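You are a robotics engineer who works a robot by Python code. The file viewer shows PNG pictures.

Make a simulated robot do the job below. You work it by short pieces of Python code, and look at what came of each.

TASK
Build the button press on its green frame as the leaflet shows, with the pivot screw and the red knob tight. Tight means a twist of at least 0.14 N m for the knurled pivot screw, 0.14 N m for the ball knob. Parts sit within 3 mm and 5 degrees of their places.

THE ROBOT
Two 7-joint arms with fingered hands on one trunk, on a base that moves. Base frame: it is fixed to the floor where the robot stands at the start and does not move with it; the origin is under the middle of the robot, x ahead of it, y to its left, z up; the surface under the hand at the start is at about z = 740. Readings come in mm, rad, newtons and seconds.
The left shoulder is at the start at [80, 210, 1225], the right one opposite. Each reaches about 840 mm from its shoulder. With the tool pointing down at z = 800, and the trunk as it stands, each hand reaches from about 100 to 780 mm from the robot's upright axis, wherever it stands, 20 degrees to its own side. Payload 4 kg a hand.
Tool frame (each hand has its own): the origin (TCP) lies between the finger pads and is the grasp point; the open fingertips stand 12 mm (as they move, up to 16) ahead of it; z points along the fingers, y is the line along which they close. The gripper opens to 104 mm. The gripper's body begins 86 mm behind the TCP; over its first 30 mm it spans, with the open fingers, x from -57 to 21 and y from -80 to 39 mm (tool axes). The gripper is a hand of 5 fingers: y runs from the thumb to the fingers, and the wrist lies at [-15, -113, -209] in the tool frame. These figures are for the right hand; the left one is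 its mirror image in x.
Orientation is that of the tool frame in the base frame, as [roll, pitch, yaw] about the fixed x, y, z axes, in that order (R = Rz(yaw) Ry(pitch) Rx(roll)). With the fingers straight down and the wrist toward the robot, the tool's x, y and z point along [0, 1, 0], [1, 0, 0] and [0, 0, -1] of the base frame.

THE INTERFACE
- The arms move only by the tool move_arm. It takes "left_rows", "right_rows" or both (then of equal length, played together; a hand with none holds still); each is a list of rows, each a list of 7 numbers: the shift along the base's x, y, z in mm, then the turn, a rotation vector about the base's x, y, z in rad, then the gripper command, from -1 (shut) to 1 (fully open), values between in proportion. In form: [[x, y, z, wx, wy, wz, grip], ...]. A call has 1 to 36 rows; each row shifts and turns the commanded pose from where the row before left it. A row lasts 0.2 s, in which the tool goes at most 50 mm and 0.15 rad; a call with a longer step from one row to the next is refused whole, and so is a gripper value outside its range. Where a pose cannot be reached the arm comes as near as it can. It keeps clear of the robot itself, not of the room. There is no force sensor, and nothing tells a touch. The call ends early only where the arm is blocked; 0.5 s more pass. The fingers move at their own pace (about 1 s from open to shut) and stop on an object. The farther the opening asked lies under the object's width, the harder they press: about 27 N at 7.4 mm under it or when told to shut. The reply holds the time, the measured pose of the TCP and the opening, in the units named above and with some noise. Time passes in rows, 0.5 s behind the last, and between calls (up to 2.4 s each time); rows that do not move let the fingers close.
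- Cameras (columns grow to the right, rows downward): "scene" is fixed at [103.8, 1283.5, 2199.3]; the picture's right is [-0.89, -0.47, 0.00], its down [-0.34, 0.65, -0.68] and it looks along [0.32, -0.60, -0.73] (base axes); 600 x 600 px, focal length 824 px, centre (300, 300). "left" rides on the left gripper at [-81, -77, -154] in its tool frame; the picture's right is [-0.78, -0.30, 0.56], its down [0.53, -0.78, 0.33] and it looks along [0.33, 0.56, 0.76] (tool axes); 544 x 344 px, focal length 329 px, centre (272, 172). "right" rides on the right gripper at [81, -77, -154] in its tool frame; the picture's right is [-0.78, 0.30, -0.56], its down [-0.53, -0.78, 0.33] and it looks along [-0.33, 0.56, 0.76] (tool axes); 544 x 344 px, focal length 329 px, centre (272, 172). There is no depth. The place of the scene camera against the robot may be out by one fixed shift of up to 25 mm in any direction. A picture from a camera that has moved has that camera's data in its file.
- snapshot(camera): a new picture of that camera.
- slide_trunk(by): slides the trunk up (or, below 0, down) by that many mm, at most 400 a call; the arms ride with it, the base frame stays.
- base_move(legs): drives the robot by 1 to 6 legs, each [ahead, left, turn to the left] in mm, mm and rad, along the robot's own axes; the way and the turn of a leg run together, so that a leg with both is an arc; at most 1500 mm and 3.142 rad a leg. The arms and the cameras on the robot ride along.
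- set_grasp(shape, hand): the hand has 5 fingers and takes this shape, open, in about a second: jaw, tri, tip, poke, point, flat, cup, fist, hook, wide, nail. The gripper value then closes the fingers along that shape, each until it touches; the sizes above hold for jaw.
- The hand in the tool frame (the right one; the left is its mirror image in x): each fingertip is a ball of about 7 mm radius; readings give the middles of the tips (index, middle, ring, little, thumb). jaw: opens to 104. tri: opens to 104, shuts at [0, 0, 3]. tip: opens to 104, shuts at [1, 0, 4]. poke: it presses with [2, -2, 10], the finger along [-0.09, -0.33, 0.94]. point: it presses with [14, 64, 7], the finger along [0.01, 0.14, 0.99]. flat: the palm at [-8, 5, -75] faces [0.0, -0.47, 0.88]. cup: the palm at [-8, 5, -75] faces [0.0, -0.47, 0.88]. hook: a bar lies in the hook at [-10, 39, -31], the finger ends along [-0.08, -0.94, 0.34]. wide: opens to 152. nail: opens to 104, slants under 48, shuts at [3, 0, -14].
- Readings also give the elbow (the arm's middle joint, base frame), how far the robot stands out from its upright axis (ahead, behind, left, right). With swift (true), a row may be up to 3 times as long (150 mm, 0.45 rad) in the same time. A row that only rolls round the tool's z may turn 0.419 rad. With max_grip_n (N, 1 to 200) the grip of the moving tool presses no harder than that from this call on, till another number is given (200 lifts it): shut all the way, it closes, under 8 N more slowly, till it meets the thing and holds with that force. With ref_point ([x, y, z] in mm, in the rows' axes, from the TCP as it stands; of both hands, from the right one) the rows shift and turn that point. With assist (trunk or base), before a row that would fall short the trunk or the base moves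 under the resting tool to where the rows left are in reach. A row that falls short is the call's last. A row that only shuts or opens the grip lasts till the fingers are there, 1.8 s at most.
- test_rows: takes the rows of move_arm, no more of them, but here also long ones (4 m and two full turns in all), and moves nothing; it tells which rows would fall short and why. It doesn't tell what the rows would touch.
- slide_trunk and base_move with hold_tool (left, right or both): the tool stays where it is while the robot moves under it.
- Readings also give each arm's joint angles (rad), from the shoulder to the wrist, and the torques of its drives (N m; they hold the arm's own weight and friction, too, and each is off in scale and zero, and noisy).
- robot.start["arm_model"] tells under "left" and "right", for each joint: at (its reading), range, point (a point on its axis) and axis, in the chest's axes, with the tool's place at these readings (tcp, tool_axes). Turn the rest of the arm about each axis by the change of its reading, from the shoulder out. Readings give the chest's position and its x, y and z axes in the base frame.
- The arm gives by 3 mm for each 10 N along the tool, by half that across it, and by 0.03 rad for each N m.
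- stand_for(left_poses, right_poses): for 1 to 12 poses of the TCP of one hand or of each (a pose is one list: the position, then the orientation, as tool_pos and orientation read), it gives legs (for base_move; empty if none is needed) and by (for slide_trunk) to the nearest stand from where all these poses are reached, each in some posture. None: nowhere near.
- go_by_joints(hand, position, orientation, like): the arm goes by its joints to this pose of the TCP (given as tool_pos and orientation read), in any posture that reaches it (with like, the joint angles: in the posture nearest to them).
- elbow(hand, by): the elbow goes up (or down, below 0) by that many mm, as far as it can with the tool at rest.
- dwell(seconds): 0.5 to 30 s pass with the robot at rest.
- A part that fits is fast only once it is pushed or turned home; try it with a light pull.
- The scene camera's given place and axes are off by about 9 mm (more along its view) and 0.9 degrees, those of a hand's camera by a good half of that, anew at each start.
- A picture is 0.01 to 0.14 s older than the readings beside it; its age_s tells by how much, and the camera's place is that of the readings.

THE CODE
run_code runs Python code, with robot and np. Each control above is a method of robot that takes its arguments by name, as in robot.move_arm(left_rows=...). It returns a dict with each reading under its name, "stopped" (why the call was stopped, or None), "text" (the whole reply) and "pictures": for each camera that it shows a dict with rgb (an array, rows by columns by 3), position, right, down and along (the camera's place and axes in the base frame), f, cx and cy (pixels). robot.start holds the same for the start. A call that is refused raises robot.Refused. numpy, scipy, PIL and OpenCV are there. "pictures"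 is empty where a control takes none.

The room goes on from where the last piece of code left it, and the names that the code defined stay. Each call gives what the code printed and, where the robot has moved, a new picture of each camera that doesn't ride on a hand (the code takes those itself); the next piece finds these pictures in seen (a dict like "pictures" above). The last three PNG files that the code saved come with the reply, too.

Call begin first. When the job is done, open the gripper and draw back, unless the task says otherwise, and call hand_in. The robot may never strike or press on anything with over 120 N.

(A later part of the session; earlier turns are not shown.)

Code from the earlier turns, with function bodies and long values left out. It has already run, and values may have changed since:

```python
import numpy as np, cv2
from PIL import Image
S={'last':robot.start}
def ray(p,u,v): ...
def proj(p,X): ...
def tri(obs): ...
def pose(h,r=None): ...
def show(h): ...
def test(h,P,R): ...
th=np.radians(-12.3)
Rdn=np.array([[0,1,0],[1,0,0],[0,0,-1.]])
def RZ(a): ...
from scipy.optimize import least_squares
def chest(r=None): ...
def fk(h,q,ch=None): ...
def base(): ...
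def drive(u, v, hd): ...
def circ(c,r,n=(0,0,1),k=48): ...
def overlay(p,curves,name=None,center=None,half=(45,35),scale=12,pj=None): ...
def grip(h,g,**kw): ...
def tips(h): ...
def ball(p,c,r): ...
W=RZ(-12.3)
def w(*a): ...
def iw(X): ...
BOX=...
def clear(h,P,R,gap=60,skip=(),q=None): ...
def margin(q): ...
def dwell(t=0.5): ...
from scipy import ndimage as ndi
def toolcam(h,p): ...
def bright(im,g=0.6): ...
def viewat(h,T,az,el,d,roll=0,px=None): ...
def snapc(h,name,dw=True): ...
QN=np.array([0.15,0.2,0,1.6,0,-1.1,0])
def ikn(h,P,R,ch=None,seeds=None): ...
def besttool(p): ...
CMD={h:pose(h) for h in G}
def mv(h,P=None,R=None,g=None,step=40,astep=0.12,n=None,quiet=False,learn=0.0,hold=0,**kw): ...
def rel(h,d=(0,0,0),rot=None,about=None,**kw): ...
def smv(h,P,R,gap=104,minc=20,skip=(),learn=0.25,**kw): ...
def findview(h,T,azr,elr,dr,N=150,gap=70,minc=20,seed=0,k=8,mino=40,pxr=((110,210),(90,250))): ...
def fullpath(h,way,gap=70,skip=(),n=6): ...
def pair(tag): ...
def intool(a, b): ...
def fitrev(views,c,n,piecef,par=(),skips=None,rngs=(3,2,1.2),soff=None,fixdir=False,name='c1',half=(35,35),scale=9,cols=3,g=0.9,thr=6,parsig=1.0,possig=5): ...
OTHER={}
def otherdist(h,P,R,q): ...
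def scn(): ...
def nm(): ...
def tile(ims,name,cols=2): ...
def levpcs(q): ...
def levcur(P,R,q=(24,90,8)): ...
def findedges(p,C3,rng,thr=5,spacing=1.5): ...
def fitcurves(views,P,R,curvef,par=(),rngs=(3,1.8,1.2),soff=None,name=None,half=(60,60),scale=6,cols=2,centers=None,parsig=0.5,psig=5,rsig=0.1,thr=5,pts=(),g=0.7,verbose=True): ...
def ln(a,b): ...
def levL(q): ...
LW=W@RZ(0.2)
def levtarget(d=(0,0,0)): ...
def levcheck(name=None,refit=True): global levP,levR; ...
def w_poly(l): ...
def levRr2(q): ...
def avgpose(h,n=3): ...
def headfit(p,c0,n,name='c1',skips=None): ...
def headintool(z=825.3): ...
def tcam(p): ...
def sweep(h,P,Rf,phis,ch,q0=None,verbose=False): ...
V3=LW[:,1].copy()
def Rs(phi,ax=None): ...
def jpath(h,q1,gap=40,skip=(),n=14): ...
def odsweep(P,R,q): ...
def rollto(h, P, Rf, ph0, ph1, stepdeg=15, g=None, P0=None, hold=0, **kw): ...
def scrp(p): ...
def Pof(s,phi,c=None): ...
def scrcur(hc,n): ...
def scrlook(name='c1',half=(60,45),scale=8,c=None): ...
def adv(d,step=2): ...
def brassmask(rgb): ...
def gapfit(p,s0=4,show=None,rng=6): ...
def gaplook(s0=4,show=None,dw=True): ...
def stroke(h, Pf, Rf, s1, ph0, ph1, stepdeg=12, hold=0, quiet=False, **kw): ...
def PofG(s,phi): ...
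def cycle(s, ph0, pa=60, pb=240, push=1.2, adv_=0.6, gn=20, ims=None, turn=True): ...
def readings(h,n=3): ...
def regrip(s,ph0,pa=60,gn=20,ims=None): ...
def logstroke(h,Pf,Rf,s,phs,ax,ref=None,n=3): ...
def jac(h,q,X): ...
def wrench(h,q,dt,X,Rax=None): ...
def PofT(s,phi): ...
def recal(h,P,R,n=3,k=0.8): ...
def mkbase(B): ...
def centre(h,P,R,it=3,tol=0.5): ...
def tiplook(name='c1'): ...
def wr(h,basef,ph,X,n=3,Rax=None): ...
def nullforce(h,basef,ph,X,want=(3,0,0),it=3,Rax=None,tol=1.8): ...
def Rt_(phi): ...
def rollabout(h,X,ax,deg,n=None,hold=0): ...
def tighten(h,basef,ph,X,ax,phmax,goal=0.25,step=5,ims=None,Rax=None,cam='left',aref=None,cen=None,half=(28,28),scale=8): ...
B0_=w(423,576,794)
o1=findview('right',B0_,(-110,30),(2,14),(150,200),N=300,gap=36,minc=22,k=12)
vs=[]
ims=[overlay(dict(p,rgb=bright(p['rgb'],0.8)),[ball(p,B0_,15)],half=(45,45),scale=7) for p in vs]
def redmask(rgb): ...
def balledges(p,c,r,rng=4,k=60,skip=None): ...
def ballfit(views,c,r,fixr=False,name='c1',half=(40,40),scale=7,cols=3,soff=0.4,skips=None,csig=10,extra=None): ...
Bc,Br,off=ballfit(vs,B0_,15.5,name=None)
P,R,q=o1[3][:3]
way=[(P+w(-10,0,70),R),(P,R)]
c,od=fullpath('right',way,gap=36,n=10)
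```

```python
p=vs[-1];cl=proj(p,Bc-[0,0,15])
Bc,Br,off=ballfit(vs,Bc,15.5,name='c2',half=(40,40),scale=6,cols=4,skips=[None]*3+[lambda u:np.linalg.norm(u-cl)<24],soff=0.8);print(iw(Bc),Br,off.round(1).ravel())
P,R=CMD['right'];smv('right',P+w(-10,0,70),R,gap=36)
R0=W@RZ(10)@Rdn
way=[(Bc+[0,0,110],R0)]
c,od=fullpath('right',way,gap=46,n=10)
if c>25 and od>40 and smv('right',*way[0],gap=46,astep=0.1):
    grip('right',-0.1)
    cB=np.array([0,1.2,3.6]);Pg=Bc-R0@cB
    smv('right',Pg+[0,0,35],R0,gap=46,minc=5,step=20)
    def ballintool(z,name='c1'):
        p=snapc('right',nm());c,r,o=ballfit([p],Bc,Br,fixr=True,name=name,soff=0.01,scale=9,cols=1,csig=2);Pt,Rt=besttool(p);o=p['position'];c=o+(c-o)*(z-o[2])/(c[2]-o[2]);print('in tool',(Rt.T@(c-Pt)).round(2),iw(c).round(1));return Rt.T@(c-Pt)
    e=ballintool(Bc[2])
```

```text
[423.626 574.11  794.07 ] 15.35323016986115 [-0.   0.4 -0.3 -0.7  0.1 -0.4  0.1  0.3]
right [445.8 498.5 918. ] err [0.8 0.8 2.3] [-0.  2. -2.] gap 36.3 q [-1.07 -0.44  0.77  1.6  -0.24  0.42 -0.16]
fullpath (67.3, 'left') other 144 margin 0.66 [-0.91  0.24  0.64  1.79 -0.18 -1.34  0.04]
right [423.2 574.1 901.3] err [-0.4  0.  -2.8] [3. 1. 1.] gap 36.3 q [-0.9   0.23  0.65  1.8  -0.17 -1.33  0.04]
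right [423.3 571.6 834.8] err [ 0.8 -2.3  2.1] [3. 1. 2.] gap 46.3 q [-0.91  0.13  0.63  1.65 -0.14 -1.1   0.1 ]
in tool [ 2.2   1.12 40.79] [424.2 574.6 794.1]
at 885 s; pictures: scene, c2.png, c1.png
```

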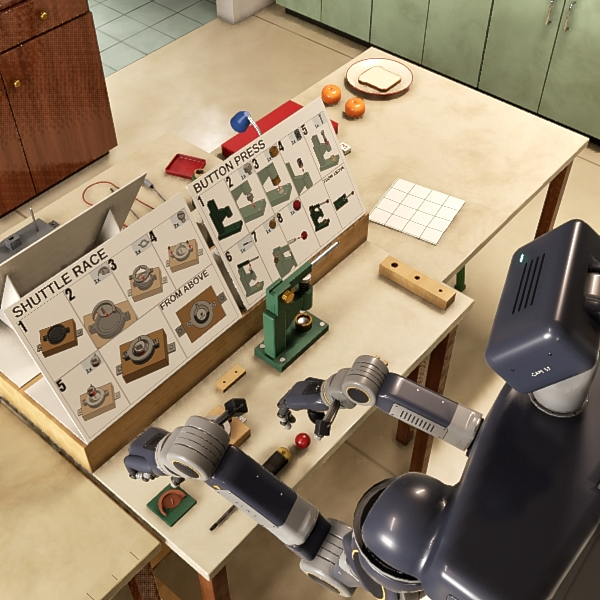

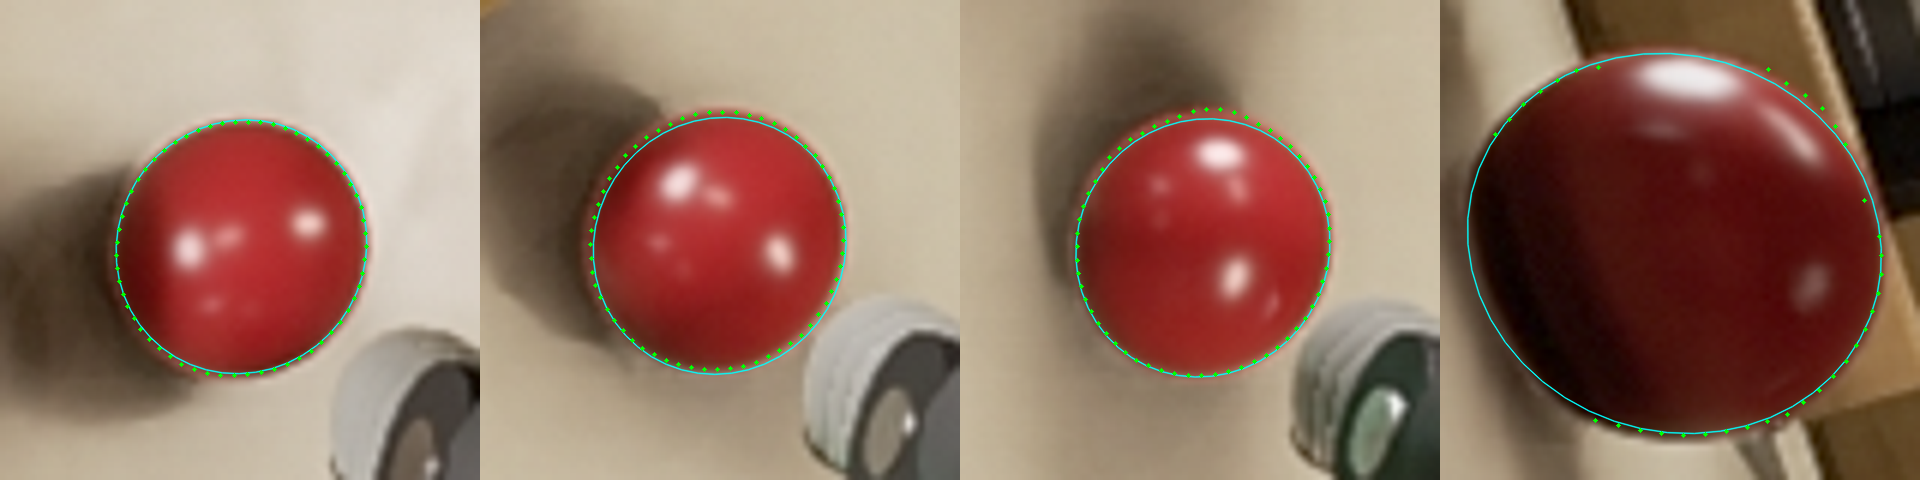

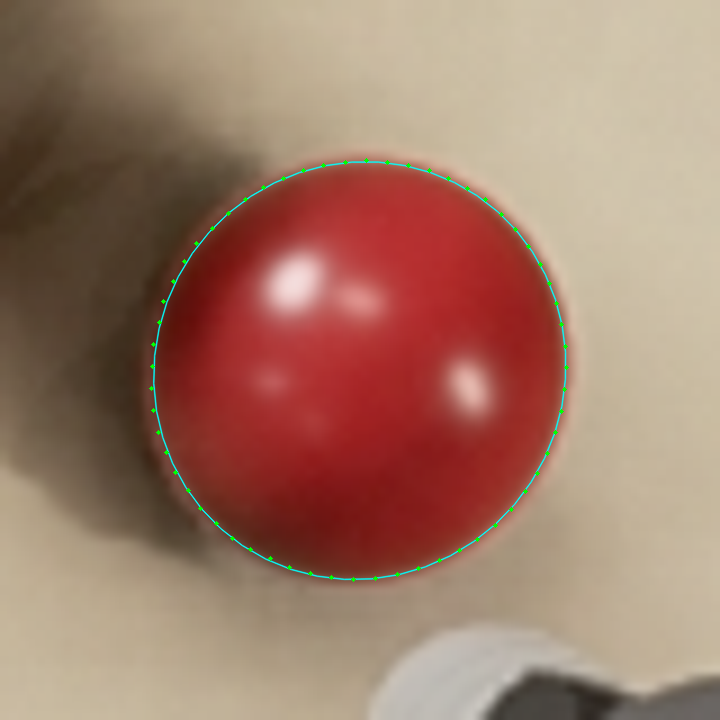

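```python
cB=np.array([0,1.5,3.6])
mv('right',CMD['right'][0]+R0@((e-cB)*[0.8,0.8,0.6]),None,step=8,hold=1)
e=ballintool(Bc[2])
mv('right',CMD['right'][0]+R0@((e-cB)*[0.8,0.8,1]),None,step=5,hold=1)
for i in range(3):
    e=ballintool(Bc[2])
    if np.abs(e-cB).max()<0.7:break
    mv('right',CMD['right'][0]+R0@((e-cB)*0.8),None,step=5,hold=1,quiet=True)
print(tips('right')[[0,1,4]])
if np.abs(e-cB).max()<1.2:
    grip('right',-1,max_grip_n=4);dwell(0.5);print(tips('right')[[0,1,4]].round(1).tolist())
    grip('right',-1,max_grip_n=15);dwell(0.5);print(tips('right')[[0,1,4]].round(1).tolist());show('right')
    e=ballintool(Bc[2],'c2')
```

```text
right [421.8 575.  810.8] err [-0.2 -0.  -0.1] [ 2. -0.  2.] gap 46.3 q [-0.92  0.1   0.62  1.59 -0.14 -1.03  0.14]
in tool [-0.6   2.36 16.7 ] [424.  574.7 794.1]
right [422.5 574.8 797.4] err [-0.3  0.2 -0.4] [ 2. -0.  2.] gap 46.3 q [-0.92  0.1   0.62  1.55 -0.14 -0.98  0.14]
in tool [0.14 1.34 3.11] [423.8 575.2 794.1]
[[  8.8  30.    3.9]
 [ -8.4  29.8   4.1]
 [  0.4 -31.    3.5]]
[[8.9, 18.2, 4.0], [-7.5, 20.3, 3.7], [-0.5, -21.1, 2.9]]
[[8.9, 17.5, 4.2], [-8.7, 18.8, 4.1], [0.4, -19.9, 3.0]]
right pos [535.3, 471.2, 797.5] ori [3.141, -0.003, 1.533] gap 22.6 q [-0.916, 0.098, 0.62, 1.548, -0.141, -0.984, 0.145] t 890.7
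in tool [-0.17  0.45  3.  ] [423.  574.8 794.1]
at 891 s; pictures: scene, c1.png, c2.png
```

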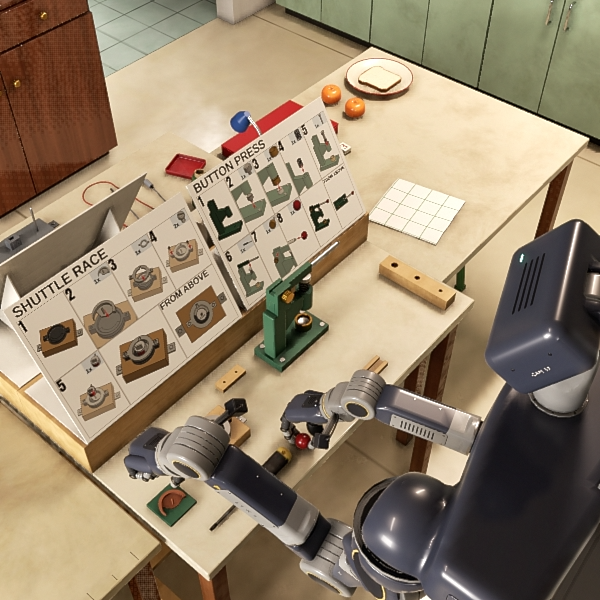

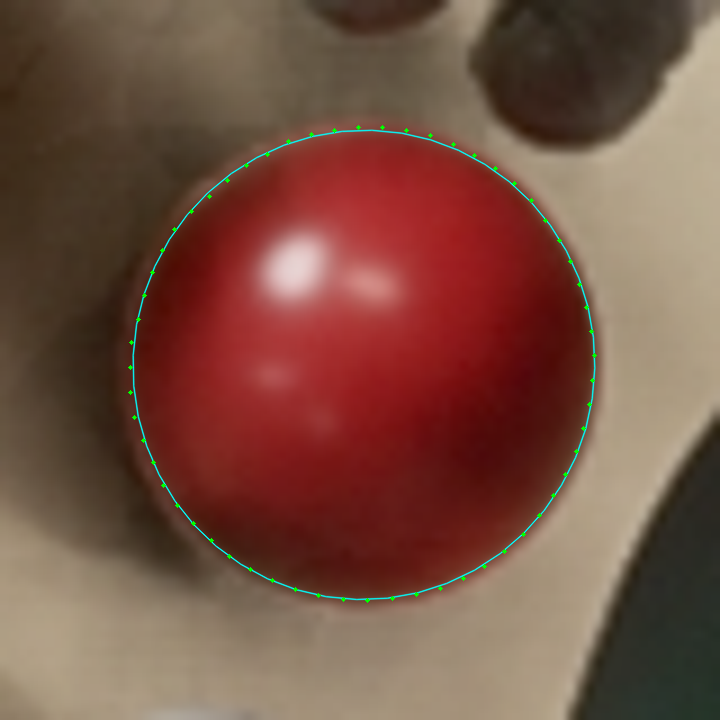

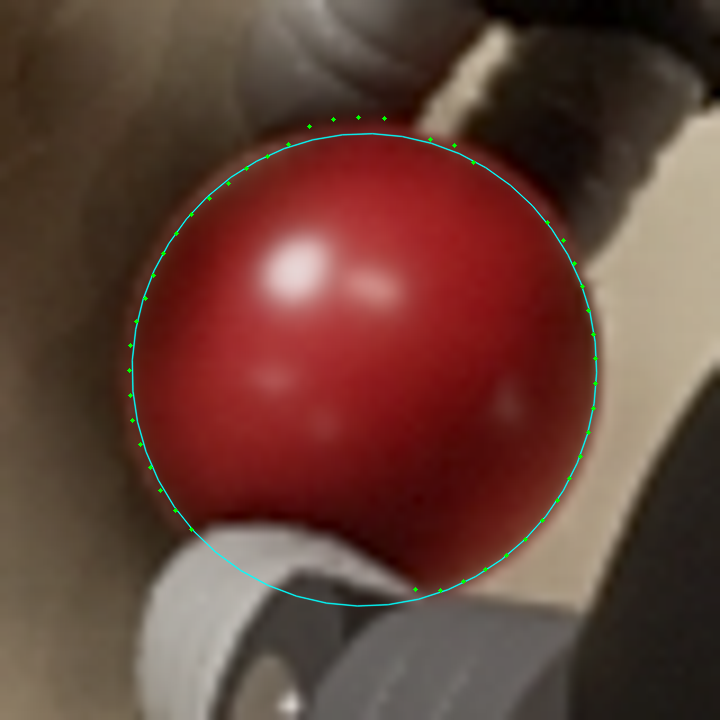

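```python
rel('right',(0,0,20),step=5);e=ballintool(Bc[2]+20,'c1')
rel('right',(0,0,130),step=25);print(tips('right')[[0,1,4]].round(1).tolist())
BOX.pop('ball');print(S['last']['stands out'],BOX.keys())
def Rb(phi):return Rs(phi,V3)
ST=w(615,231,972);Pb=ST-V3*8
c0,A0=chest();b0,a0=base();print(iw(c0),np.degrees(a0-th))
def chest_at(u,v,hd):
    Q=RZ(hd-np.degrees(a0-th));return (w(u,v,0)+Q@(c0-np.r_[b0,0]),Q@A0)
phis=list(range(-150,31,15))
for u_,v_,hd in [(-20,330,0),(-20,200,0),(-20,80,0),(-20,200,25),(0,80,30)]:
    ch=chest_at(u_,v_,hd);res=sweep('right',Pb,Rb,phis,ch);print(u_,v_,hd)
    for ph in phis[::2]:
        q,e1,e2=res[ph];pts=fk('right',q,ch)[2];print('   ',ph,round(e1,1),q.round(2),'mg %.2f'%margin(q),'elbow',iw(pts[3]).round(),clear('right',Pb,Rb(ph),46,('lever',)))
```

```text
right [422.7 574.7 816.5] err [-0.1  0.1 -1.3] [ 2. -0.  2.] gap 22.6 q [-0.91  0.11  0.62  1.6  -0.14 -1.05  0.13]
in tool [ 5.53 -5.56  2.06] [416.1 579.  814.1]
right [423.9 574.7 947.8] err [1.1 0.  0. ] [ 0. -1.  2.] gap 22.6 q [-0.89  0.33  0.64  1.87 -0.21 -1.48 -0.02]
[[8.9, 17.5, 4.2], [-8.7, 18.8, 4.1], [0.4, -19.9, 3.0]]
[560.0, 270.0, 297.0, 300.0] dict_keys(['table', 'riser', 'frame', 'rack', 'clutter', 'cheek', 'left', 'guide', 'web', 'column', 'collar', 'spring', 'lever', 'screw', 'wood'])
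[ -50.926  646.184 1270.4  ] -0.36236727239119204
-20 330 0
    -150 8.7 [ 0.23  0.87 -0.08  0.06  2.16 -1.58 -1.6 ] mg 0.03 elbow [ 277.   68. 1062.] (17.1, 'rack')
    -120 0.0 [ 0.21  0.86  0.34  0.1   1.7  -1.49 -1.12] mg 0.07 elbow [ 278.   81. 1060.] (50.0, 'rack')
    -90 0.0 [ 0.14  0.6   0.23  0.73  1.53 -1.23 -0.27] mg 0.69 elbow [ 220.  101. 1012.] (79.3, 'leaf')
    -60 0.0 [ 0.2   0.61  0.08  0.91  1.22 -1.25  0.47] mg 0.76 elbow [ 219.   90. 1013.] (78.2, 'leaf')
    -30 0.0 [ 0.22  0.75 -0.    0.83  1.02 -1.45  1.03] mg 0.55 elbow [ 253.   76. 1038.] (81.6, 'leaf')
    0 0.0 [ 0.21  1.01 -0.05  0.47  0.95 -1.66  1.38] mg 0.35 elbow [ 305.   67. 1094.] (69.8, 'leaf')
    30 5.1 [ 0.19  1.23 -0.18  0.06  1.04 -1.73  1.68] mg 0.03 elbow [ 338.   63. 1152.] (22.9, 'leaf')
-20 200 0
    -150 7.4 [-0.04  0.86 -0.02  0.06  2.26 -1.44 -1.72] mg 0.03 elbow [ 281.   -3. 1060.] (17.1, 'rack')
    -120 0.0 [-0.11  0.76  0.32  0.28  1.9  -1.27 -1.16] mg 0.24 elbow [ 258.   15. 1040.] (50.0, 'rack')
    -90 0.0 [-0.13  0.55  0.15  0.8   1.66 -0.93 -0.28] mg 0.76 elbow [ 205.    9. 1005.] (79.3, 'leaf')
    -60 0.0 [-0.03  0.57 -0.04  0.97  1.24 -0.95  0.61] mg 0.94 elbow [ 210.   -8. 1006.] (78.2, 'leaf')
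    -30 0.0 [-0.    0.72 -0.1   0.9   1.03 -1.22  1.22] mg 0.79 elbow [ 248.  -14. 1031.] (81.6, 'leaf')
    0 0.0 [-0.01  0.96 -0.11  0.56  1.02 -1.48  1.57] mg 0.52 elbow [ 301.  -11. 1082.] (69.8, 'leaf')
    30 3.8 [-0.03  1.22 -0.18  0.06  1.13 -1.59  1.8 ] mg 0.03 elbow [ 342.   -5. 1150.] (22.9, 'leaf')
-20 80 0
    -150 10.4 [-0.29  0.89 -0.13  0.06  2.52 -1.21 -1.84] mg 0.03 elbow [ 279.  -71. 1067.] (17.1, 'rack')
    -120 1.3 [-0.32  0.89  0.37  0.06  2.05 -1.11 -1.39] mg 0.03 elbow [ 274.  -55. 1067.] (50.0, 'rack')
    -90 0.0 [-0.4   0.66  0.22  0.64  1.78 -0.71 -0.44] mg 0.61 elbow [ 218.  -63. 1021.] (79.3, 'leaf')
    -60 0.0 [-0.26  0.65 -0.11  0.84  1.25 -0.67  0.69] mg 0.80 elbow [ 228.  -91. 1020.] (78.2, 'leaf')
    -30 0.0 [-0.22  0.8  -0.17  0.76  1.03 -0.98  1.34] mg 0.72 elbow [ 264.  -91. 1048.] (81.6, 'leaf')
    0 0.0 [-0.23  1.08 -0.15  0.35  1.07 -1.25  1.62] mg 0.31 elbow [ 314.  -75. 1111.] (69.8, 'leaf')
    30 6.8 [-0.24  1.23 -0.33  0.06  1.34 -1.35  1.93] mg 0.03 elbow [ 336.  -72. 1152.] (22.9, 'leaf')
-20 200 25
    -150 0.0 [ 0.44  0.66  0.36  0.32  1.88 -1.71 -1.58] mg 0.28 elbow [ 318.   51. 1022.] (17.1, 'rack')
    -120 0.0 [ 0.31  0.38  0.37  0.87  1.87 -1.31 -0.9 ] mg 0.70 elbow [240.  63. 985.] (50.0, 'rack')
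    -90 0.0 [ 0.33  0.26  0.27  1.19  1.57 -1.07 -0.15] mg 0.94 elbow [205.  56. 975.] (79.3, 'leaf')
    -60 0.0 [ 0.38  0.29  0.2   1.35  1.15 -1.16  0.64] mg 0.84 elbow [214.  52. 977.] (78.2, 'leaf')
    -30 0.0 [ 0.41  0.43  0.16  1.32  0.92 -1.47  1.22] mg 0.54 elbow [257.  51. 990.] (81.6, 'leaf')
    0 0.0 [ 0.43  0.63  0.15  1.11  0.85 -1.76  1.63] mg 0.24 elbow [ 310.   49. 1017.] (69.8, 'leaf')
    30 0.0 [ 0.44  0.85  0.16  0.72  0.85 -1.96  1.94] mg 0.04 elbow [ 361.   47. 1058.] (22.9, 'leaf')
0 80 30
    -150 0.0 [ 0.23  0.51  0.3   0.55  2.11 -1.49 -1.64] mg 0.51 elbow [ 304.  -17. 1000.] (17.1, 'rack')
    -120 0.0 [ 0.13  0.28  0.28  0.99  2.09 -1.03 -1.04] mg 0.77 elbow [237. -31. 976.] (50.0, 'rack')
    -90 0.0 [ 0.18  0.17  0.15  1.29  1.68 -0.73 -0.17] mg 1.19 elbow [208. -48. 971.] (79.3, 'leaf')
    -60 0.0 [ 0.23  0.2   0.09  1.45  1.07 -0.87  0.82] mg 1.11 elbow [219. -48. 972.] (78.2, 'leaf')
    -30 0.0 [ 0.26  0.35  0.09  1.43  0.85 -1.25  1.42] mg 0.76 elbow [261. -37. 981.] (81.6, 'leaf')
    0 0.0 [ 0.28  0.54  0.11  1.24  0.86 -1.59  1.82] mg 0.42 elbow [ 314.  -26. 1003.] (69.8, 'leaf')
    30 0.0 [ 0.3   0.74  0.15  0.91  0.92 -1.83  2.13] mg 0.18 elbow [ 363.  -16. 1035.] (22.9, 'leaf')
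at 894 s; pictures: scene, c1.png
```

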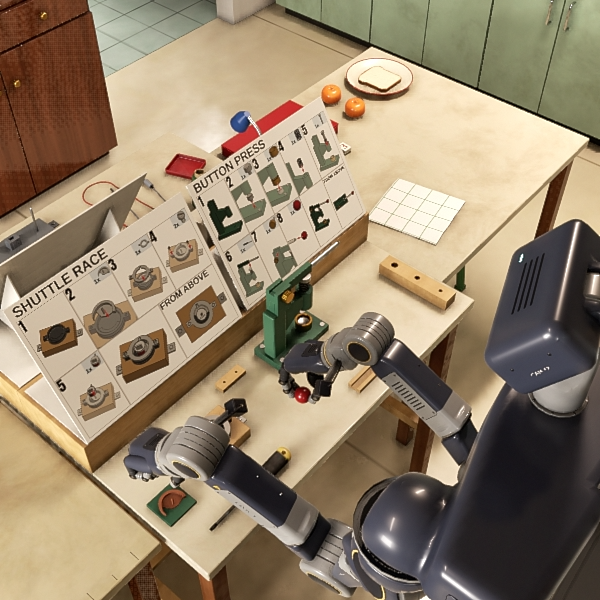

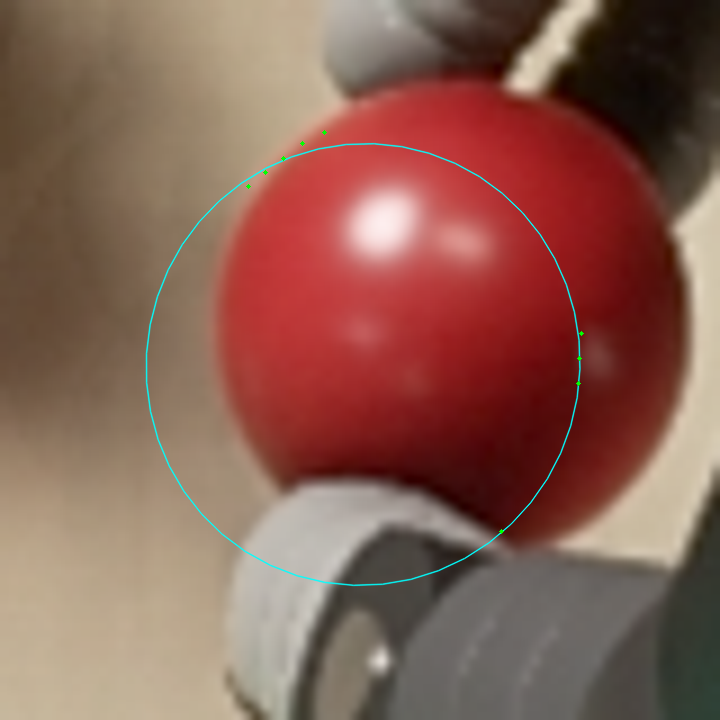

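```python
drive(-35,200,25)
CMD['right']=pose('right');CMD['left']=pose('left');print(iw(pose('right')[0]),iw(pose('left')[0]))
way=[(w(470,170,990),Rb(-60))]
c,od=fullpath('right',way,gap=30,n=12)
print(test('right',*way[0]))
```

```text
base uv [-28. 200.] hd 25.707212406061267 t 898.3
[432.763 343.476 948.4  ] [ 327.689  630.582 1018.9  ]
fullpath (88.9, 'lever') other 152 margin 0.51 [-0.44 -0.23  1.05  1.8   1.4  -1.19  0.68]
every row is in reach
right fingertips at the last pose, as now bent (base frame): [[516.0, 64.0, 988.0], [508.0, 66.0, 972.0], [466.0, 3.0, 969.0], [458.0, 1.0, 960.0], [480.0, 71.0, 999.0]]
at 898 s; pictures: scene
```

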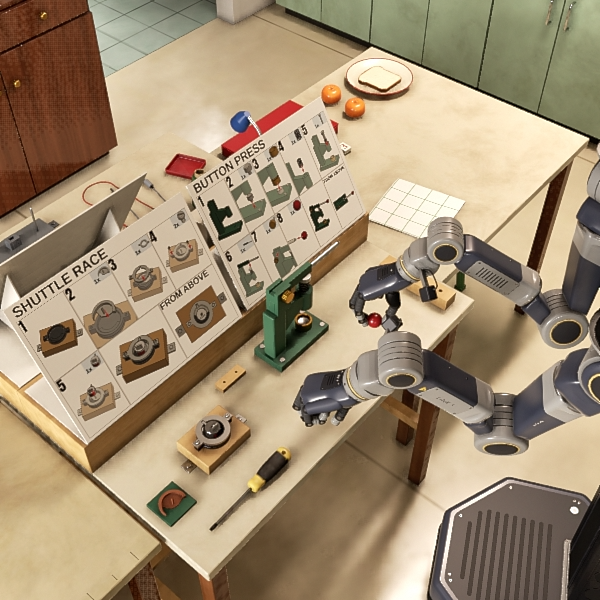

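```python
smv('right',w(460,200,1000),Rb(-60),gap=30,astep=0.1)
Pt,Rt=pose('right');Tb=Pt+Rt@[0,0.5,16]
o1=findview('left',Tb,(60,100),(-10,25),(150,200),N=200,gap=20,minc=30,mino=30,k=10)
```

```text
right [ 460.9  200.9 1000. ] err [0.9 0.9 0. ] [-0. -1.  2.] gap 22.5 q [-0.49 -0.32  0.94  1.88  1.39 -1.03  0.77]
0 [ 63.8  -9.8 166.1   1.3] [ 493.  230. 1069.] [-0.35  0.75 -0.06  0.69  1.98 -1.53 -2.54] (99.7, 'screw') 54 [408. 223.]
1 [ 66.   -6.9 186.9   0.9] [ 514.  243. 1010.] [-0.34  0.86  0.    0.47  1.78 -1.5  -2.22] (78.9, 'screw') 41 [345. 172.]
2 [ 66.1  -2.1 172.7   0.9] [ 538.  246. 1006.] [-0.34  0.82 -0.03  0.58  1.74 -1.32 -2.1 ] (59.5, 'lever') 43 [369. 134.]
3 [ 62.9  -7.5 193.4   0.3] [527. 268. 952.] [-0.32  0.8   0.05  0.34  1.86 -1.32 -1.82] (39.1, 'lever') 43 [384. 116.]
4 [ 60.4   2.8 153.9   0.4] [ 541.  233. 1005.] [-0.39  0.79 -0.    0.49  1.96 -1.23 -1.83] (49.6, 'lever') 38 [407. 202.]
5 [ 63.7  -1.5 190.2   0.9] [ 506.  250. 1044.] [-0.32  0.8  -0.02  0.59  1.9  -1.49 -2.15] (91.8, 'screw') 51 [395. 220.]
6 [ 67.1   3.6 153.1   0.6] [ 556.  239. 1002.] [-0.38  0.87  0.01  0.43  1.81 -1.25 -1.92] (41.9, 'lever') 58 [425. 153.]
7 [ 83.7  -2.8 180.5  -1.3] [418. 224. 903.] [-0.36  0.71  0.    0.34  1.55 -1.44 -0.24] (43.6, 'clutter') 58 [423. 116.]
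8 [ 61.4  -5.3 191.6   0.5] [ 498.  238. 1001.] [-0.36  0.87  0.06  0.28  1.88 -1.55 -1.98] (77.6, 'screw') 31 [336. 211.]
9 [ 65.5   0.9 185.8   1. ] [ 537.  267. 1028.] [-0.29  0.74 -0.07  0.79  1.74 -1.26 -2.1 ] (64.6, 'lever') 65 [400. 128.]
at 903 s; pictures: scene
```

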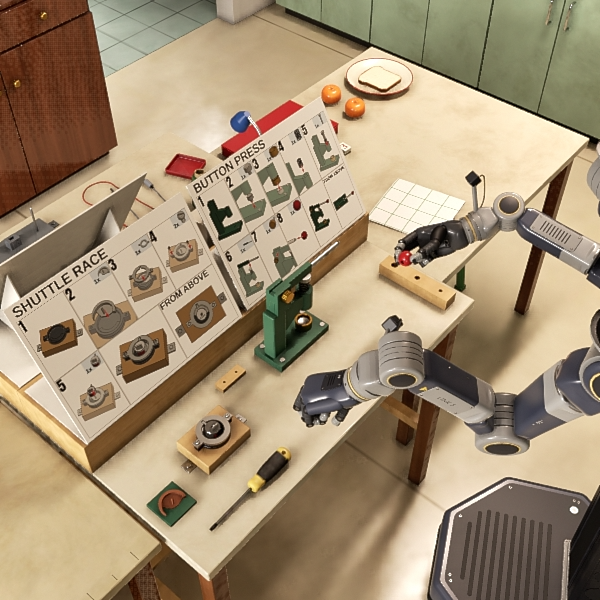

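```python
phis=list(range(-135,1,15))
res=sweep('right',Pb,Rb,phis,None,q0=[0.38,0.29,0.2,1.35,1.15,-1.16,0.64])
def odsweep(P,R,q):
    m=999
    for ph in phis:
        OTHER['right']=(Pb,Rb(ph),res[ph][0]);m=min(m,otherdist('left',P,R,q))
    OTHER.pop('right');return m
OTHER['right']=(Pb,Rb(-60),res[-60][0])
o1=findview('left',ST,(0,40),(-5,20),(170,230),N=260,gap=20,minc=35,k=0,seed=4,mino=35)
OTHER.pop('right')
o1=[(v,odsweep(*v[:3])) for v in o1]
o1=[v for v in o1 if v[1]>35]
for i,(v,m) in enumerate(o1[:16]):print(i,np.round(v[3],1),iw(v[0]).round(),v[2].round(2),v[4],round(m),np.round(v[6]))
```

```text
0 [  0.4   3.1 228.4  -0.7] [551. 237. 878.] [-0.74  0.46 -0.3   0.72  1.28  0.65  0.31] (57.4, 'clutter') 48 [398. 117.]
1 [  3.9  17.4 224.1  -0.4] [546. 300. 919.] [-0.48  0.36 -0.43  1.15 -1.2  -0.6   2.3 ] (35.4, 'guide') 71 [434. 163.]
2 [  0.1  18.7 218.8   1.1] [ 597.  279. 1051.] [-0.44  0.56 -0.35  1.27 -0.21 -0.25 -0.09] (47.7, 'lever') 50 [429. 235.]
at 903 s; pictures: none, as the robot has not moved
```

```python
rng=np.random.default_rng(1);out=[]
for i in range(900):
    az,el,d_,roll=rng.uniform(5,40),rng.uniform(-5,25),rng.uniform(180,250),rng.uniform(-1.8,1.9);px=(rng.uniform(360,470),rng.uniform(70,270))
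    P,R=viewat('left',ST,az,el,d_,roll,px)
    if clear('left',P,R,20)[0]<38:continue
    q,e1,e2=ikn('left',P,R,seeds=[QN])
    if e1>1 or e2>0.01 or margin(q)<0.25:continue
    c=clear('left',P,R,20,q=q)
    if c[0]<38:continue
    m=odsweep(P,R,q)
    if m>40:out.append((P,R,q,(az,el,d_,roll),c,m,px))
out.sort(key=lambda v:v[3][2]/30+v[3][1]/10)
for i,v in enumerate(out[:16]):print(i,np.round(v[3],1),iw(v[0]).round(),v[2].round(2),v[4],round(v[5]),np.round(v[6]))
```

```text
0 [ 33.9  -3.1 186.5   1.8] [ 614.  280. 1068.] [-0.17  0.71 -0.63  0.92 -0.69  0.58 -0.08] (61.7, 'lever') 45 [443. 138.]
1 [ 12.1  -2.2 189.7   1.6] [ 595.  301. 1064.] [-0.5   0.48 -0.25  1.18  0.32  0.17 -1.28] (64.0, 'lever') 58 [447. 110.]
2 [ 22.9   1.9 196.4   1.5] [ 612.  283. 1055.] [ 0.01  0.8  -1.1   1.03  0.08  0.3  -0.29] (50.2, 'lever') 43 [437. 178.]
3 [ 20.1   3.2 204.    1.9] [ 588.  293. 1088.] [-0.26  0.52 -0.55  1.28 -0.73  0.06 -0.29] (92.0, 'lever') 64 [465.  87.]
4 [ 16.    1.  213.    0.9] [ 589.  294. 1054.] [-0.32  0.54 -0.31  0.96 -0.47  0.64  0.22] (48.1, 'lever') 71 [462. 263.]
5 [ 23.1  -1.5 223.6   1.1] [ 585.  285. 1045.] [-0.38  0.58 -0.09  0.89  2.2  -0.83 -2.66] (41.4, 'lever') 55 [427. 253.]
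6 [ 13.3  -3.9 233.9   1.7] [ 562.  313. 1039.] [-0.6   0.35 -0.08  1.34 -0.46 -0.01 -0.63] (56.4, 'lever') 48 [385. 103.]
7 [ 27.1  13.5 182.2   1.2] [ 639.  256. 1057.] [-0.43  0.84 -0.07  0.71  1.79 -0.76 -2.34] (48.6, 'lever') 42 [447. 253.]
8 [ 15.6   7.2 202.1  -1.1] [551. 218. 868.] [-0.91  0.44  0.27  0.84  1.21  0.06  0.35] (43.7, 'table') 54 [438.  95.]
9 [ 34.2  -3.4 237.9   1.2] [ 585.  321. 1050.] [-0.13  0.66 -0.45  0.81 -0.68  0.93  0.34] (45.9, 'lever') 79 [462. 203.]
10 [ 20.7   4.8 213.8   1.1] [ 596.  270. 1056.] [-0.36  0.61 -0.19  0.98  2.07 -0.67 -2.53] (50.6, 'lever') 49 [436. 263.]
11 [  8.8  -0.1 228.7   1.3] [ 568.  297. 1042.] [-0.35  0.39 -0.36  1.26 -0.24  0.18 -0.33] (51.9, 'lever') 54 [430. 186.]
12 [ 10.9   8.4 206.1  -1.2] [553. 204. 881.] [-1.06  0.47  0.41  0.82  1.13  0.18  0.49] (51.4, 'table') 40 [417. 108.]
13 [ 11.7  -2.6 239.9   1.4] [ 550.  307. 1053.] [-0.33  0.33 -0.36  1.31 -0.26  0.27 -0.45] (72.8, 'lever') 72 [456. 164.]
14 [ 11.3  -1.7 238.2   1.8] [ 544.  313. 1067.] [-0.37  0.33 -0.44  1.41 -1.88 -0.19  0.82] (90.3, 'lever') 76 [441.  85.]
15 [ 10.4   8.2 209.4   1.3] [ 598.  310. 1042.] [-0.35  0.51 -0.38  1.24  0.   -0.09 -0.51] (39.7, 'lever') 56 [433. 152.]
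at 903 s; pictures: none, as the robot has not moved
```

```python
smv('right',w(560,150,985),Rb(-60),gap=30)
smv('right',w(615,165,972),Rb(-60),gap=30)
PLb,RLb,qLb=out[2][:3]
way=[(w(470,400,1100),RLb),(PLb+[0,0,25],RLb),(PLb,RLb)]
c,od=fullpath('left',way,gap=20,n=10)
if c>40 and od>35:
    ok=smv('left',*way[0],gap=20,astep=0.1) and smv('left',*way[1],gap=20) and smv('left',*way[2],gap=20)
    a,b=pair(nm())
    tile([bright(a['rgb'],0.8),bright(b['rgb'],0.8)],'c2',1)
    Pt,Rt=besttool(b);bc=Pt+Rt@[-0.2,0.5,3.0]
    ims=[overlay(dict(p,rgb=bright(p['rgb'],0.7)),[ball(p,bc,15.6),circ(ST,4,V3),circ(ST+V3*8,7,V3)],center=proj(p,ST-V3*25),half=(95,80),scale=5) for p in (a,b)];tile(ims,'c1')
```

```text
right [558.7 149.  986.2] err [-1.3 -1.   1.2] [ 2. -1. -7.] gap 22.5 q [-0.13  0.38  1.2   1.5   0.92 -1.64  0.49]
right [614.4 162.2 972.8] err [-0.6 -2.8  0.8] [ 4.  1. -2.] gap 22.5 q [ 0.01  0.54  1.1   1.26  0.8  -1.56  0.4 ]
fullpath (50.2, 'lever') other 100 margin 0.37 [-0.68  0.6   0.33  1.05  1.6  -0.65 -2.63]
left [ 469.4  400.  1101.3] err [-0.6 -0.   1.3] [-0. -6.  2.] gap 18.9 q [-0.43  0.21  0.32  1.71  1.46 -0.92 -2.2 ]
left [ 609.7  282.1 1077.1] err [-2.  -1.  -3.3] [ 6. -1.  3.] gap 18.9 q [-0.66  0.6   0.28  1.12  1.51 -0.61 -2.5 ]
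left [ 612.   283.1 1054.5] err [ 0.3  0.  -0.9] [5. 1. 2.] gap 18.9 q [-0.68  0.6   0.31  1.05  1.6  -0.63 -2.63]
at 914 s; pictures: scene, c2.png, c1.png
```

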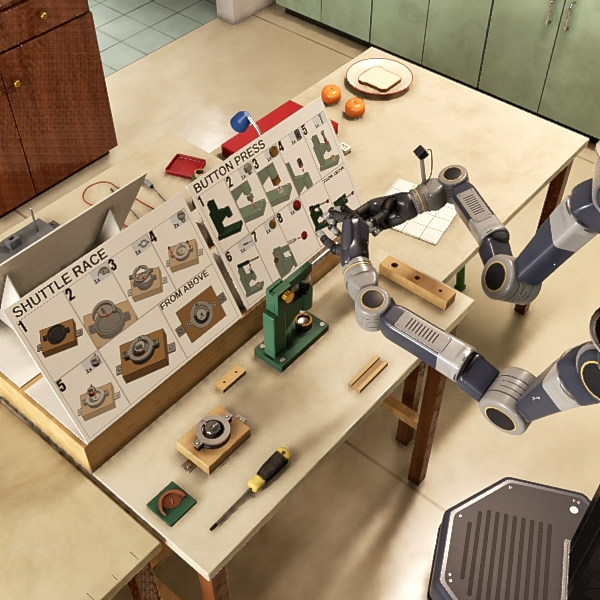

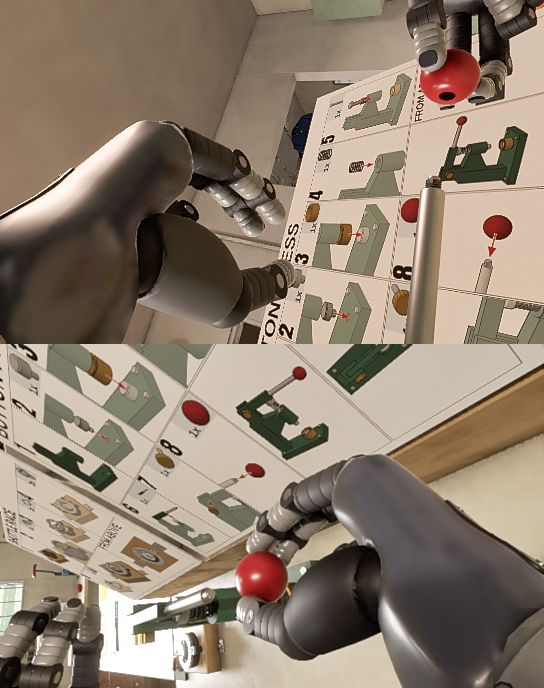

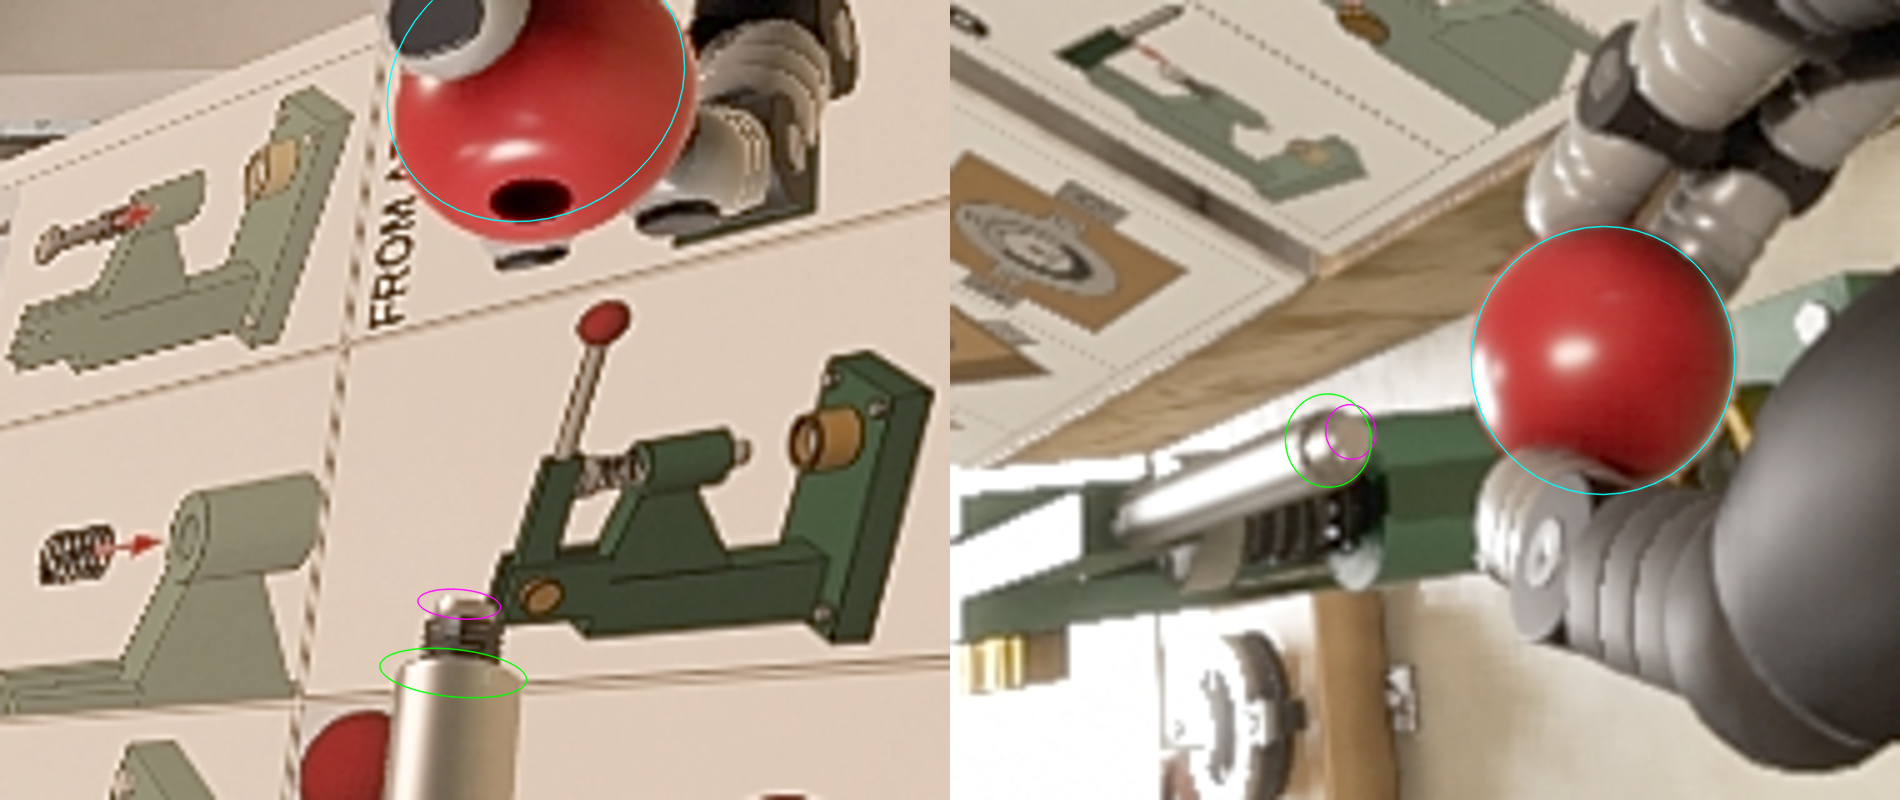

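```python
def pairp(tag):
    a=snapc('left',tag+'L');b=snapc('right',tag+'R',False);return a,b
Pq=w(615,185,972);PB=[]
mv('right',Pq,Rb(-60));ph=-60
for ph1 in (-130,-90,-45,-5):
    rollto('right',Pq,Rb,ph,ph1);ph=ph1;PB.append(pairp(nm()))
rollto('right',Pq,Rb,ph,-130)
ims=[overlay(dict(a,rgb=bright(a['rgb'],0.7)),[],center=proj(a,Pq+V3*8),half=(40,40),scale=6) for a,b in PB]+[overlay(dict(b,rgb=bright(b['rgb'],0.8)),[circ(ST,4,V3),circ(ST+V3*8,7,V3)],center=proj(b,ST),half=(30,30),scale=8) for a,b in PB]
tile(ims,'c1',4)
print([iw(a['position']).round(1) for a,b in PB])
```

```text
right [613.3 184.5 972.4] err [-1.7 -0.5  0.4] [ 1.  2. -2.] gap 22.5 q [-0.07  0.52  1.1   1.29  0.81 -1.51  0.42]
right phi -130 [616.4 184.4 971.5] err [ 1.4 -0.6 -0.5] [-1. -5.  1.] gap 21.6 q [ 0.24  0.64  1.11  0.62  1.29 -1.7  -1.11]
right phi -90 [616.2 184.2 970.2] err [ 1.2 -0.8 -1.8] [ 1. -0.  1.] gap 21.6 q [-0.04  0.49  1.15  1.12  1.15 -1.44 -0.22]
right phi -45 [616.7 184.1 970.5] err [ 1.7 -0.9 -1.5] [ 1. -1. -0.] gap 20.8 q [-0.    0.58  1.03  1.28  0.65 -1.61  0.69]
right phi -5 [615.1 182.1 970.5] err [ 0.1 -2.9 -1.5] [1. 5. 1.] gap 20.7 q [ 0.16  0.79  0.9   1.07  0.3  -1.93  1.25]
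right phi -130 [616.  184.2 970. ] err [ 1.  -0.8 -2. ] [0. 3. 1.] gap 21.5 q [ 0.24  0.64  1.1   0.62  1.3  -1.7  -1.1 ]
[array([434. , 307.2, 976.1]), array([434. , 307.2, 976.2]), array([434. , 307.2, 976. ]), array([434. , 307.2, 976. ])]
at 924 s; pictures: scene, c1.png
```

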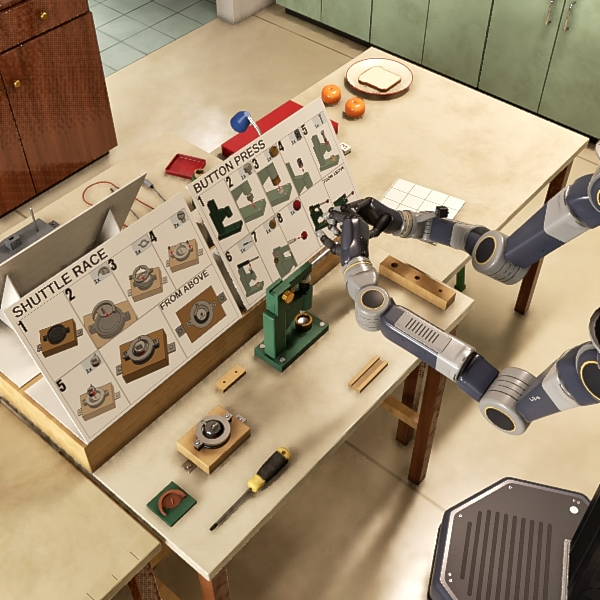

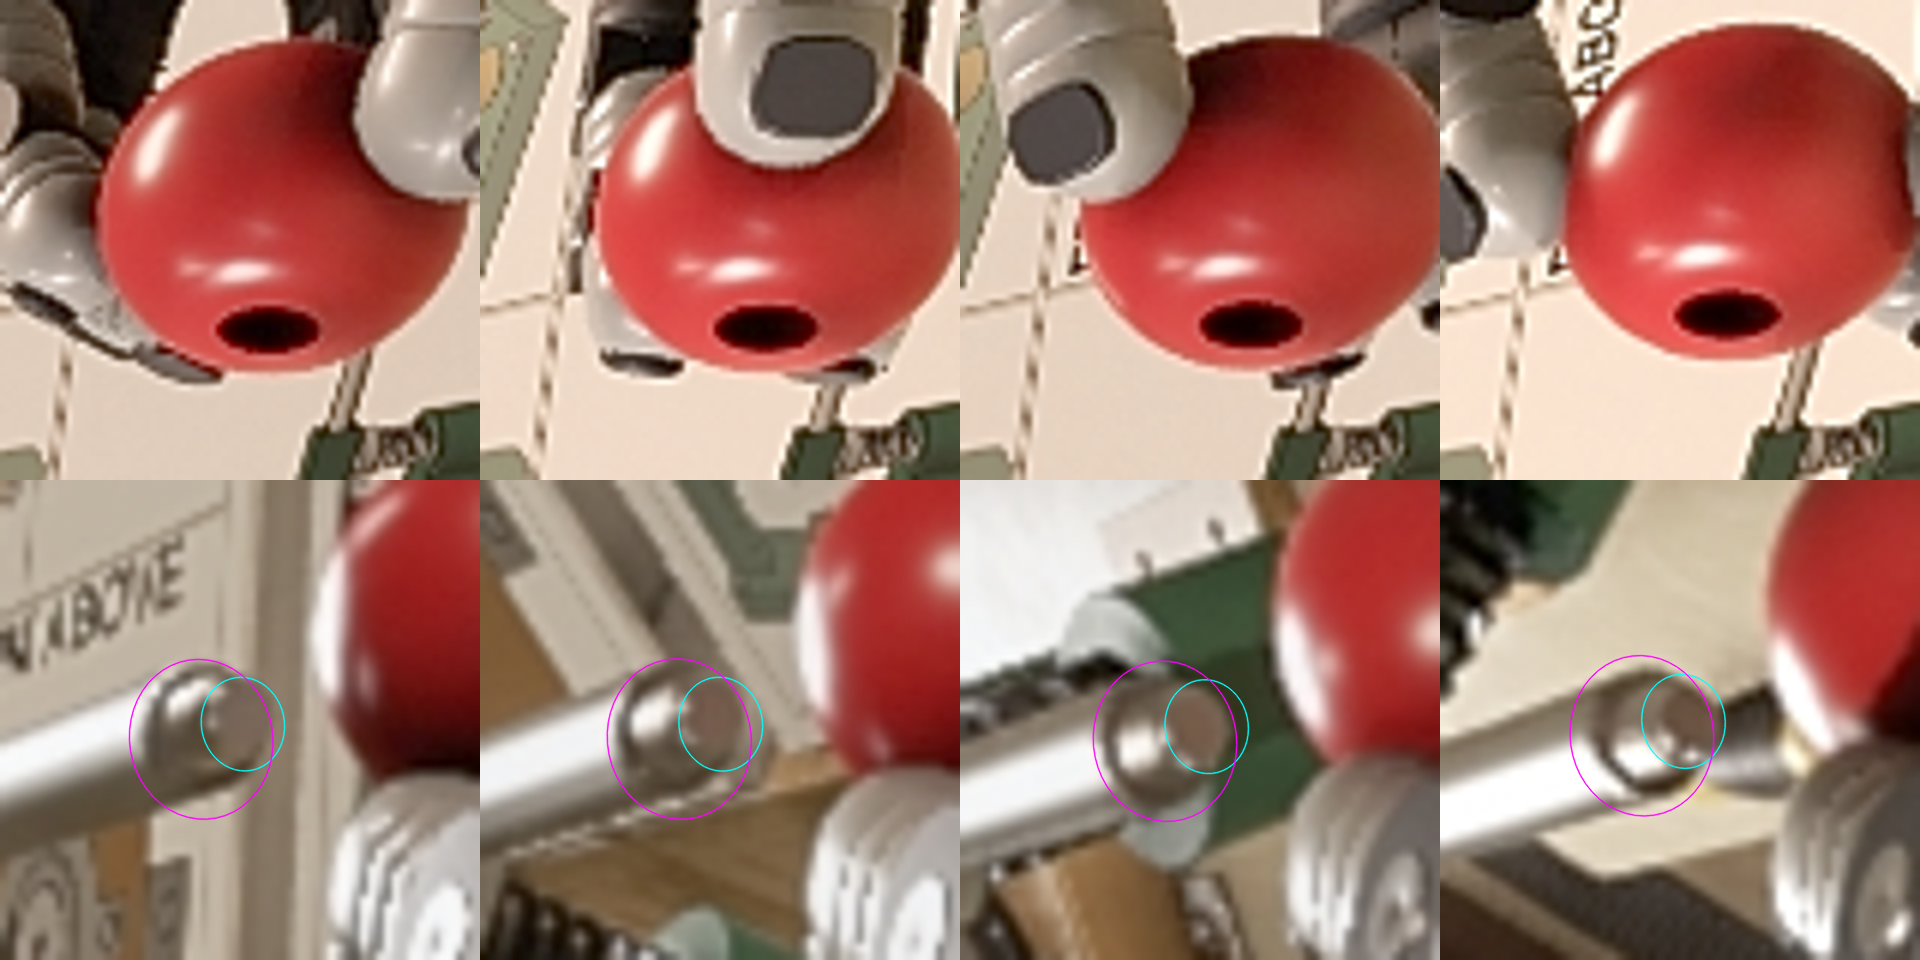

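```python
print(tips('right')[[0,1,4]].round(1).tolist())
views=[intool(a,b) for a,b in PB]
cb,rb,off=ballfit(views+[toolcam('right',PB[1][1])],[-0.2,0.5,3.0],15.5,name=None,soff=0.7);print(cb.round(2),round(rb,2),off.round(1).tolist())
def holepx(p,u0,rad=12):
    r=p['rgb'][...,0].astype(float);x0,y0=int(u0[0]),int(u0[1]);sub=r[y0-rad:y0+rad+1,x0-rad:x0+rad+1]
    lab,n=ndi.label(sub<90);k=lab[np.unravel_index(np.argmin(ndi.uniform_filter(sub,3)),sub.shape)];m=ndi.binary_dilation(lab==k,iterations=2)
    hi=np.median(sub[ndi.binary_dilation(m,iterations=1)&~m]);lo=sub[lab==k].min();wt=np.clip((hi-sub)/(hi-lo)*1.6-0.3,0,1)*m
    ys,xs=np.mgrid[:sub.shape[0],:sub.shape[1]];cx,cy=(wt*xs).sum()/wt.sum(),(wt*ys).sum()/wt.sum()
    C=np.cov(np.stack([xs.ravel(),ys.ravel()]),aweights=wt.ravel(),bias=True);return np.array([x0-rad+cx+0.5,y0-rad+cy+0.5]),2*np.sqrt(np.linalg.eigvalsh(C))
obs=[]
for i,p in enumerate(views):
    u,ax_=holepx(p,proj(p,cb+[0,0,14]));obs.append((p,*(u-off[i])));print(u.round(1),ax_.round(2))
hb,resid=tri(obs);print('hole',hb.round(2),resid,'d',np.linalg.norm(hb-cb).round(2),'n',((hb-cb)/np.linalg.norm(hb-cb)).round(3))
nb=(hb-cb)/np.linalg.norm(hb-cb)
ims=[overlay(dict(p,rgb=bright(p['rgb'],0.7),cx=p['cx']+off[i][0],cy=p['cy']+off[i][1]),[ball(p,cb,rb),circ(hb,4.1,nb)],half=(40,40),scale=6) for i,p in enumerate(views)];tile(ims,'c1',4)
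def studp(p):return [[(0,p[0]-1.2),(1.2,p[0]),(p[1],p[0])],[(p[1],p[2]-1),(p[1]+1,p[2]),(60,p[2])]]
sv=[PB[0][0],PB[2][0]]+[b for a,b in PB]
STc,STn,STp=fitrev(sv,ST,-V3,studp,par=(3.9,7,6),name='c2',half=(45,45),scale=7,cols=3,g=0.75,soff=[0.3,0.3,0.7,0.7,0.7,0.7]);print(iw(STc),LW.T@STn)
```

```text
[[8.9, 17.5, 4.2], [-9.9, 18.1, 3.2], [0.4, -19.9, 3.0]]
[-1.85  1.12  4.86] 15.51 [[0.6, -1.0], [0.9, -0.9], [1.1, 0.0], [0.5, 1.4], [-1.0, -0.9]]
[441.9 131. ] [3.75 8.39]
[444.9 130.7] [3.79 8.66]
[444.7 130.2] [3.8  8.52]
[444.1 128.5] [3.84 8.65]
hole [-2.87  0.99 18.16] [array([-1.2,  1.3]), array([-0.3,  0.7]), array([-0.6, -0.8]), array([-0.7, -1.4])] d 13.34 n [-0.076 -0.01   0.997]
c [650.261  95.691 970.831] n [-0.212 -0.977  0.004] par [3.773 6.623 5.92 ] off [ 0.1 -0.1  0.4 -0.  -0.3 -1.6  0.  -0.8 -1.8  0.3  0.3  1.3]
[614.949 232.02  970.831] [-0.003 -1.     0.004]
at 924 s; pictures: c1.png, c2.png
```

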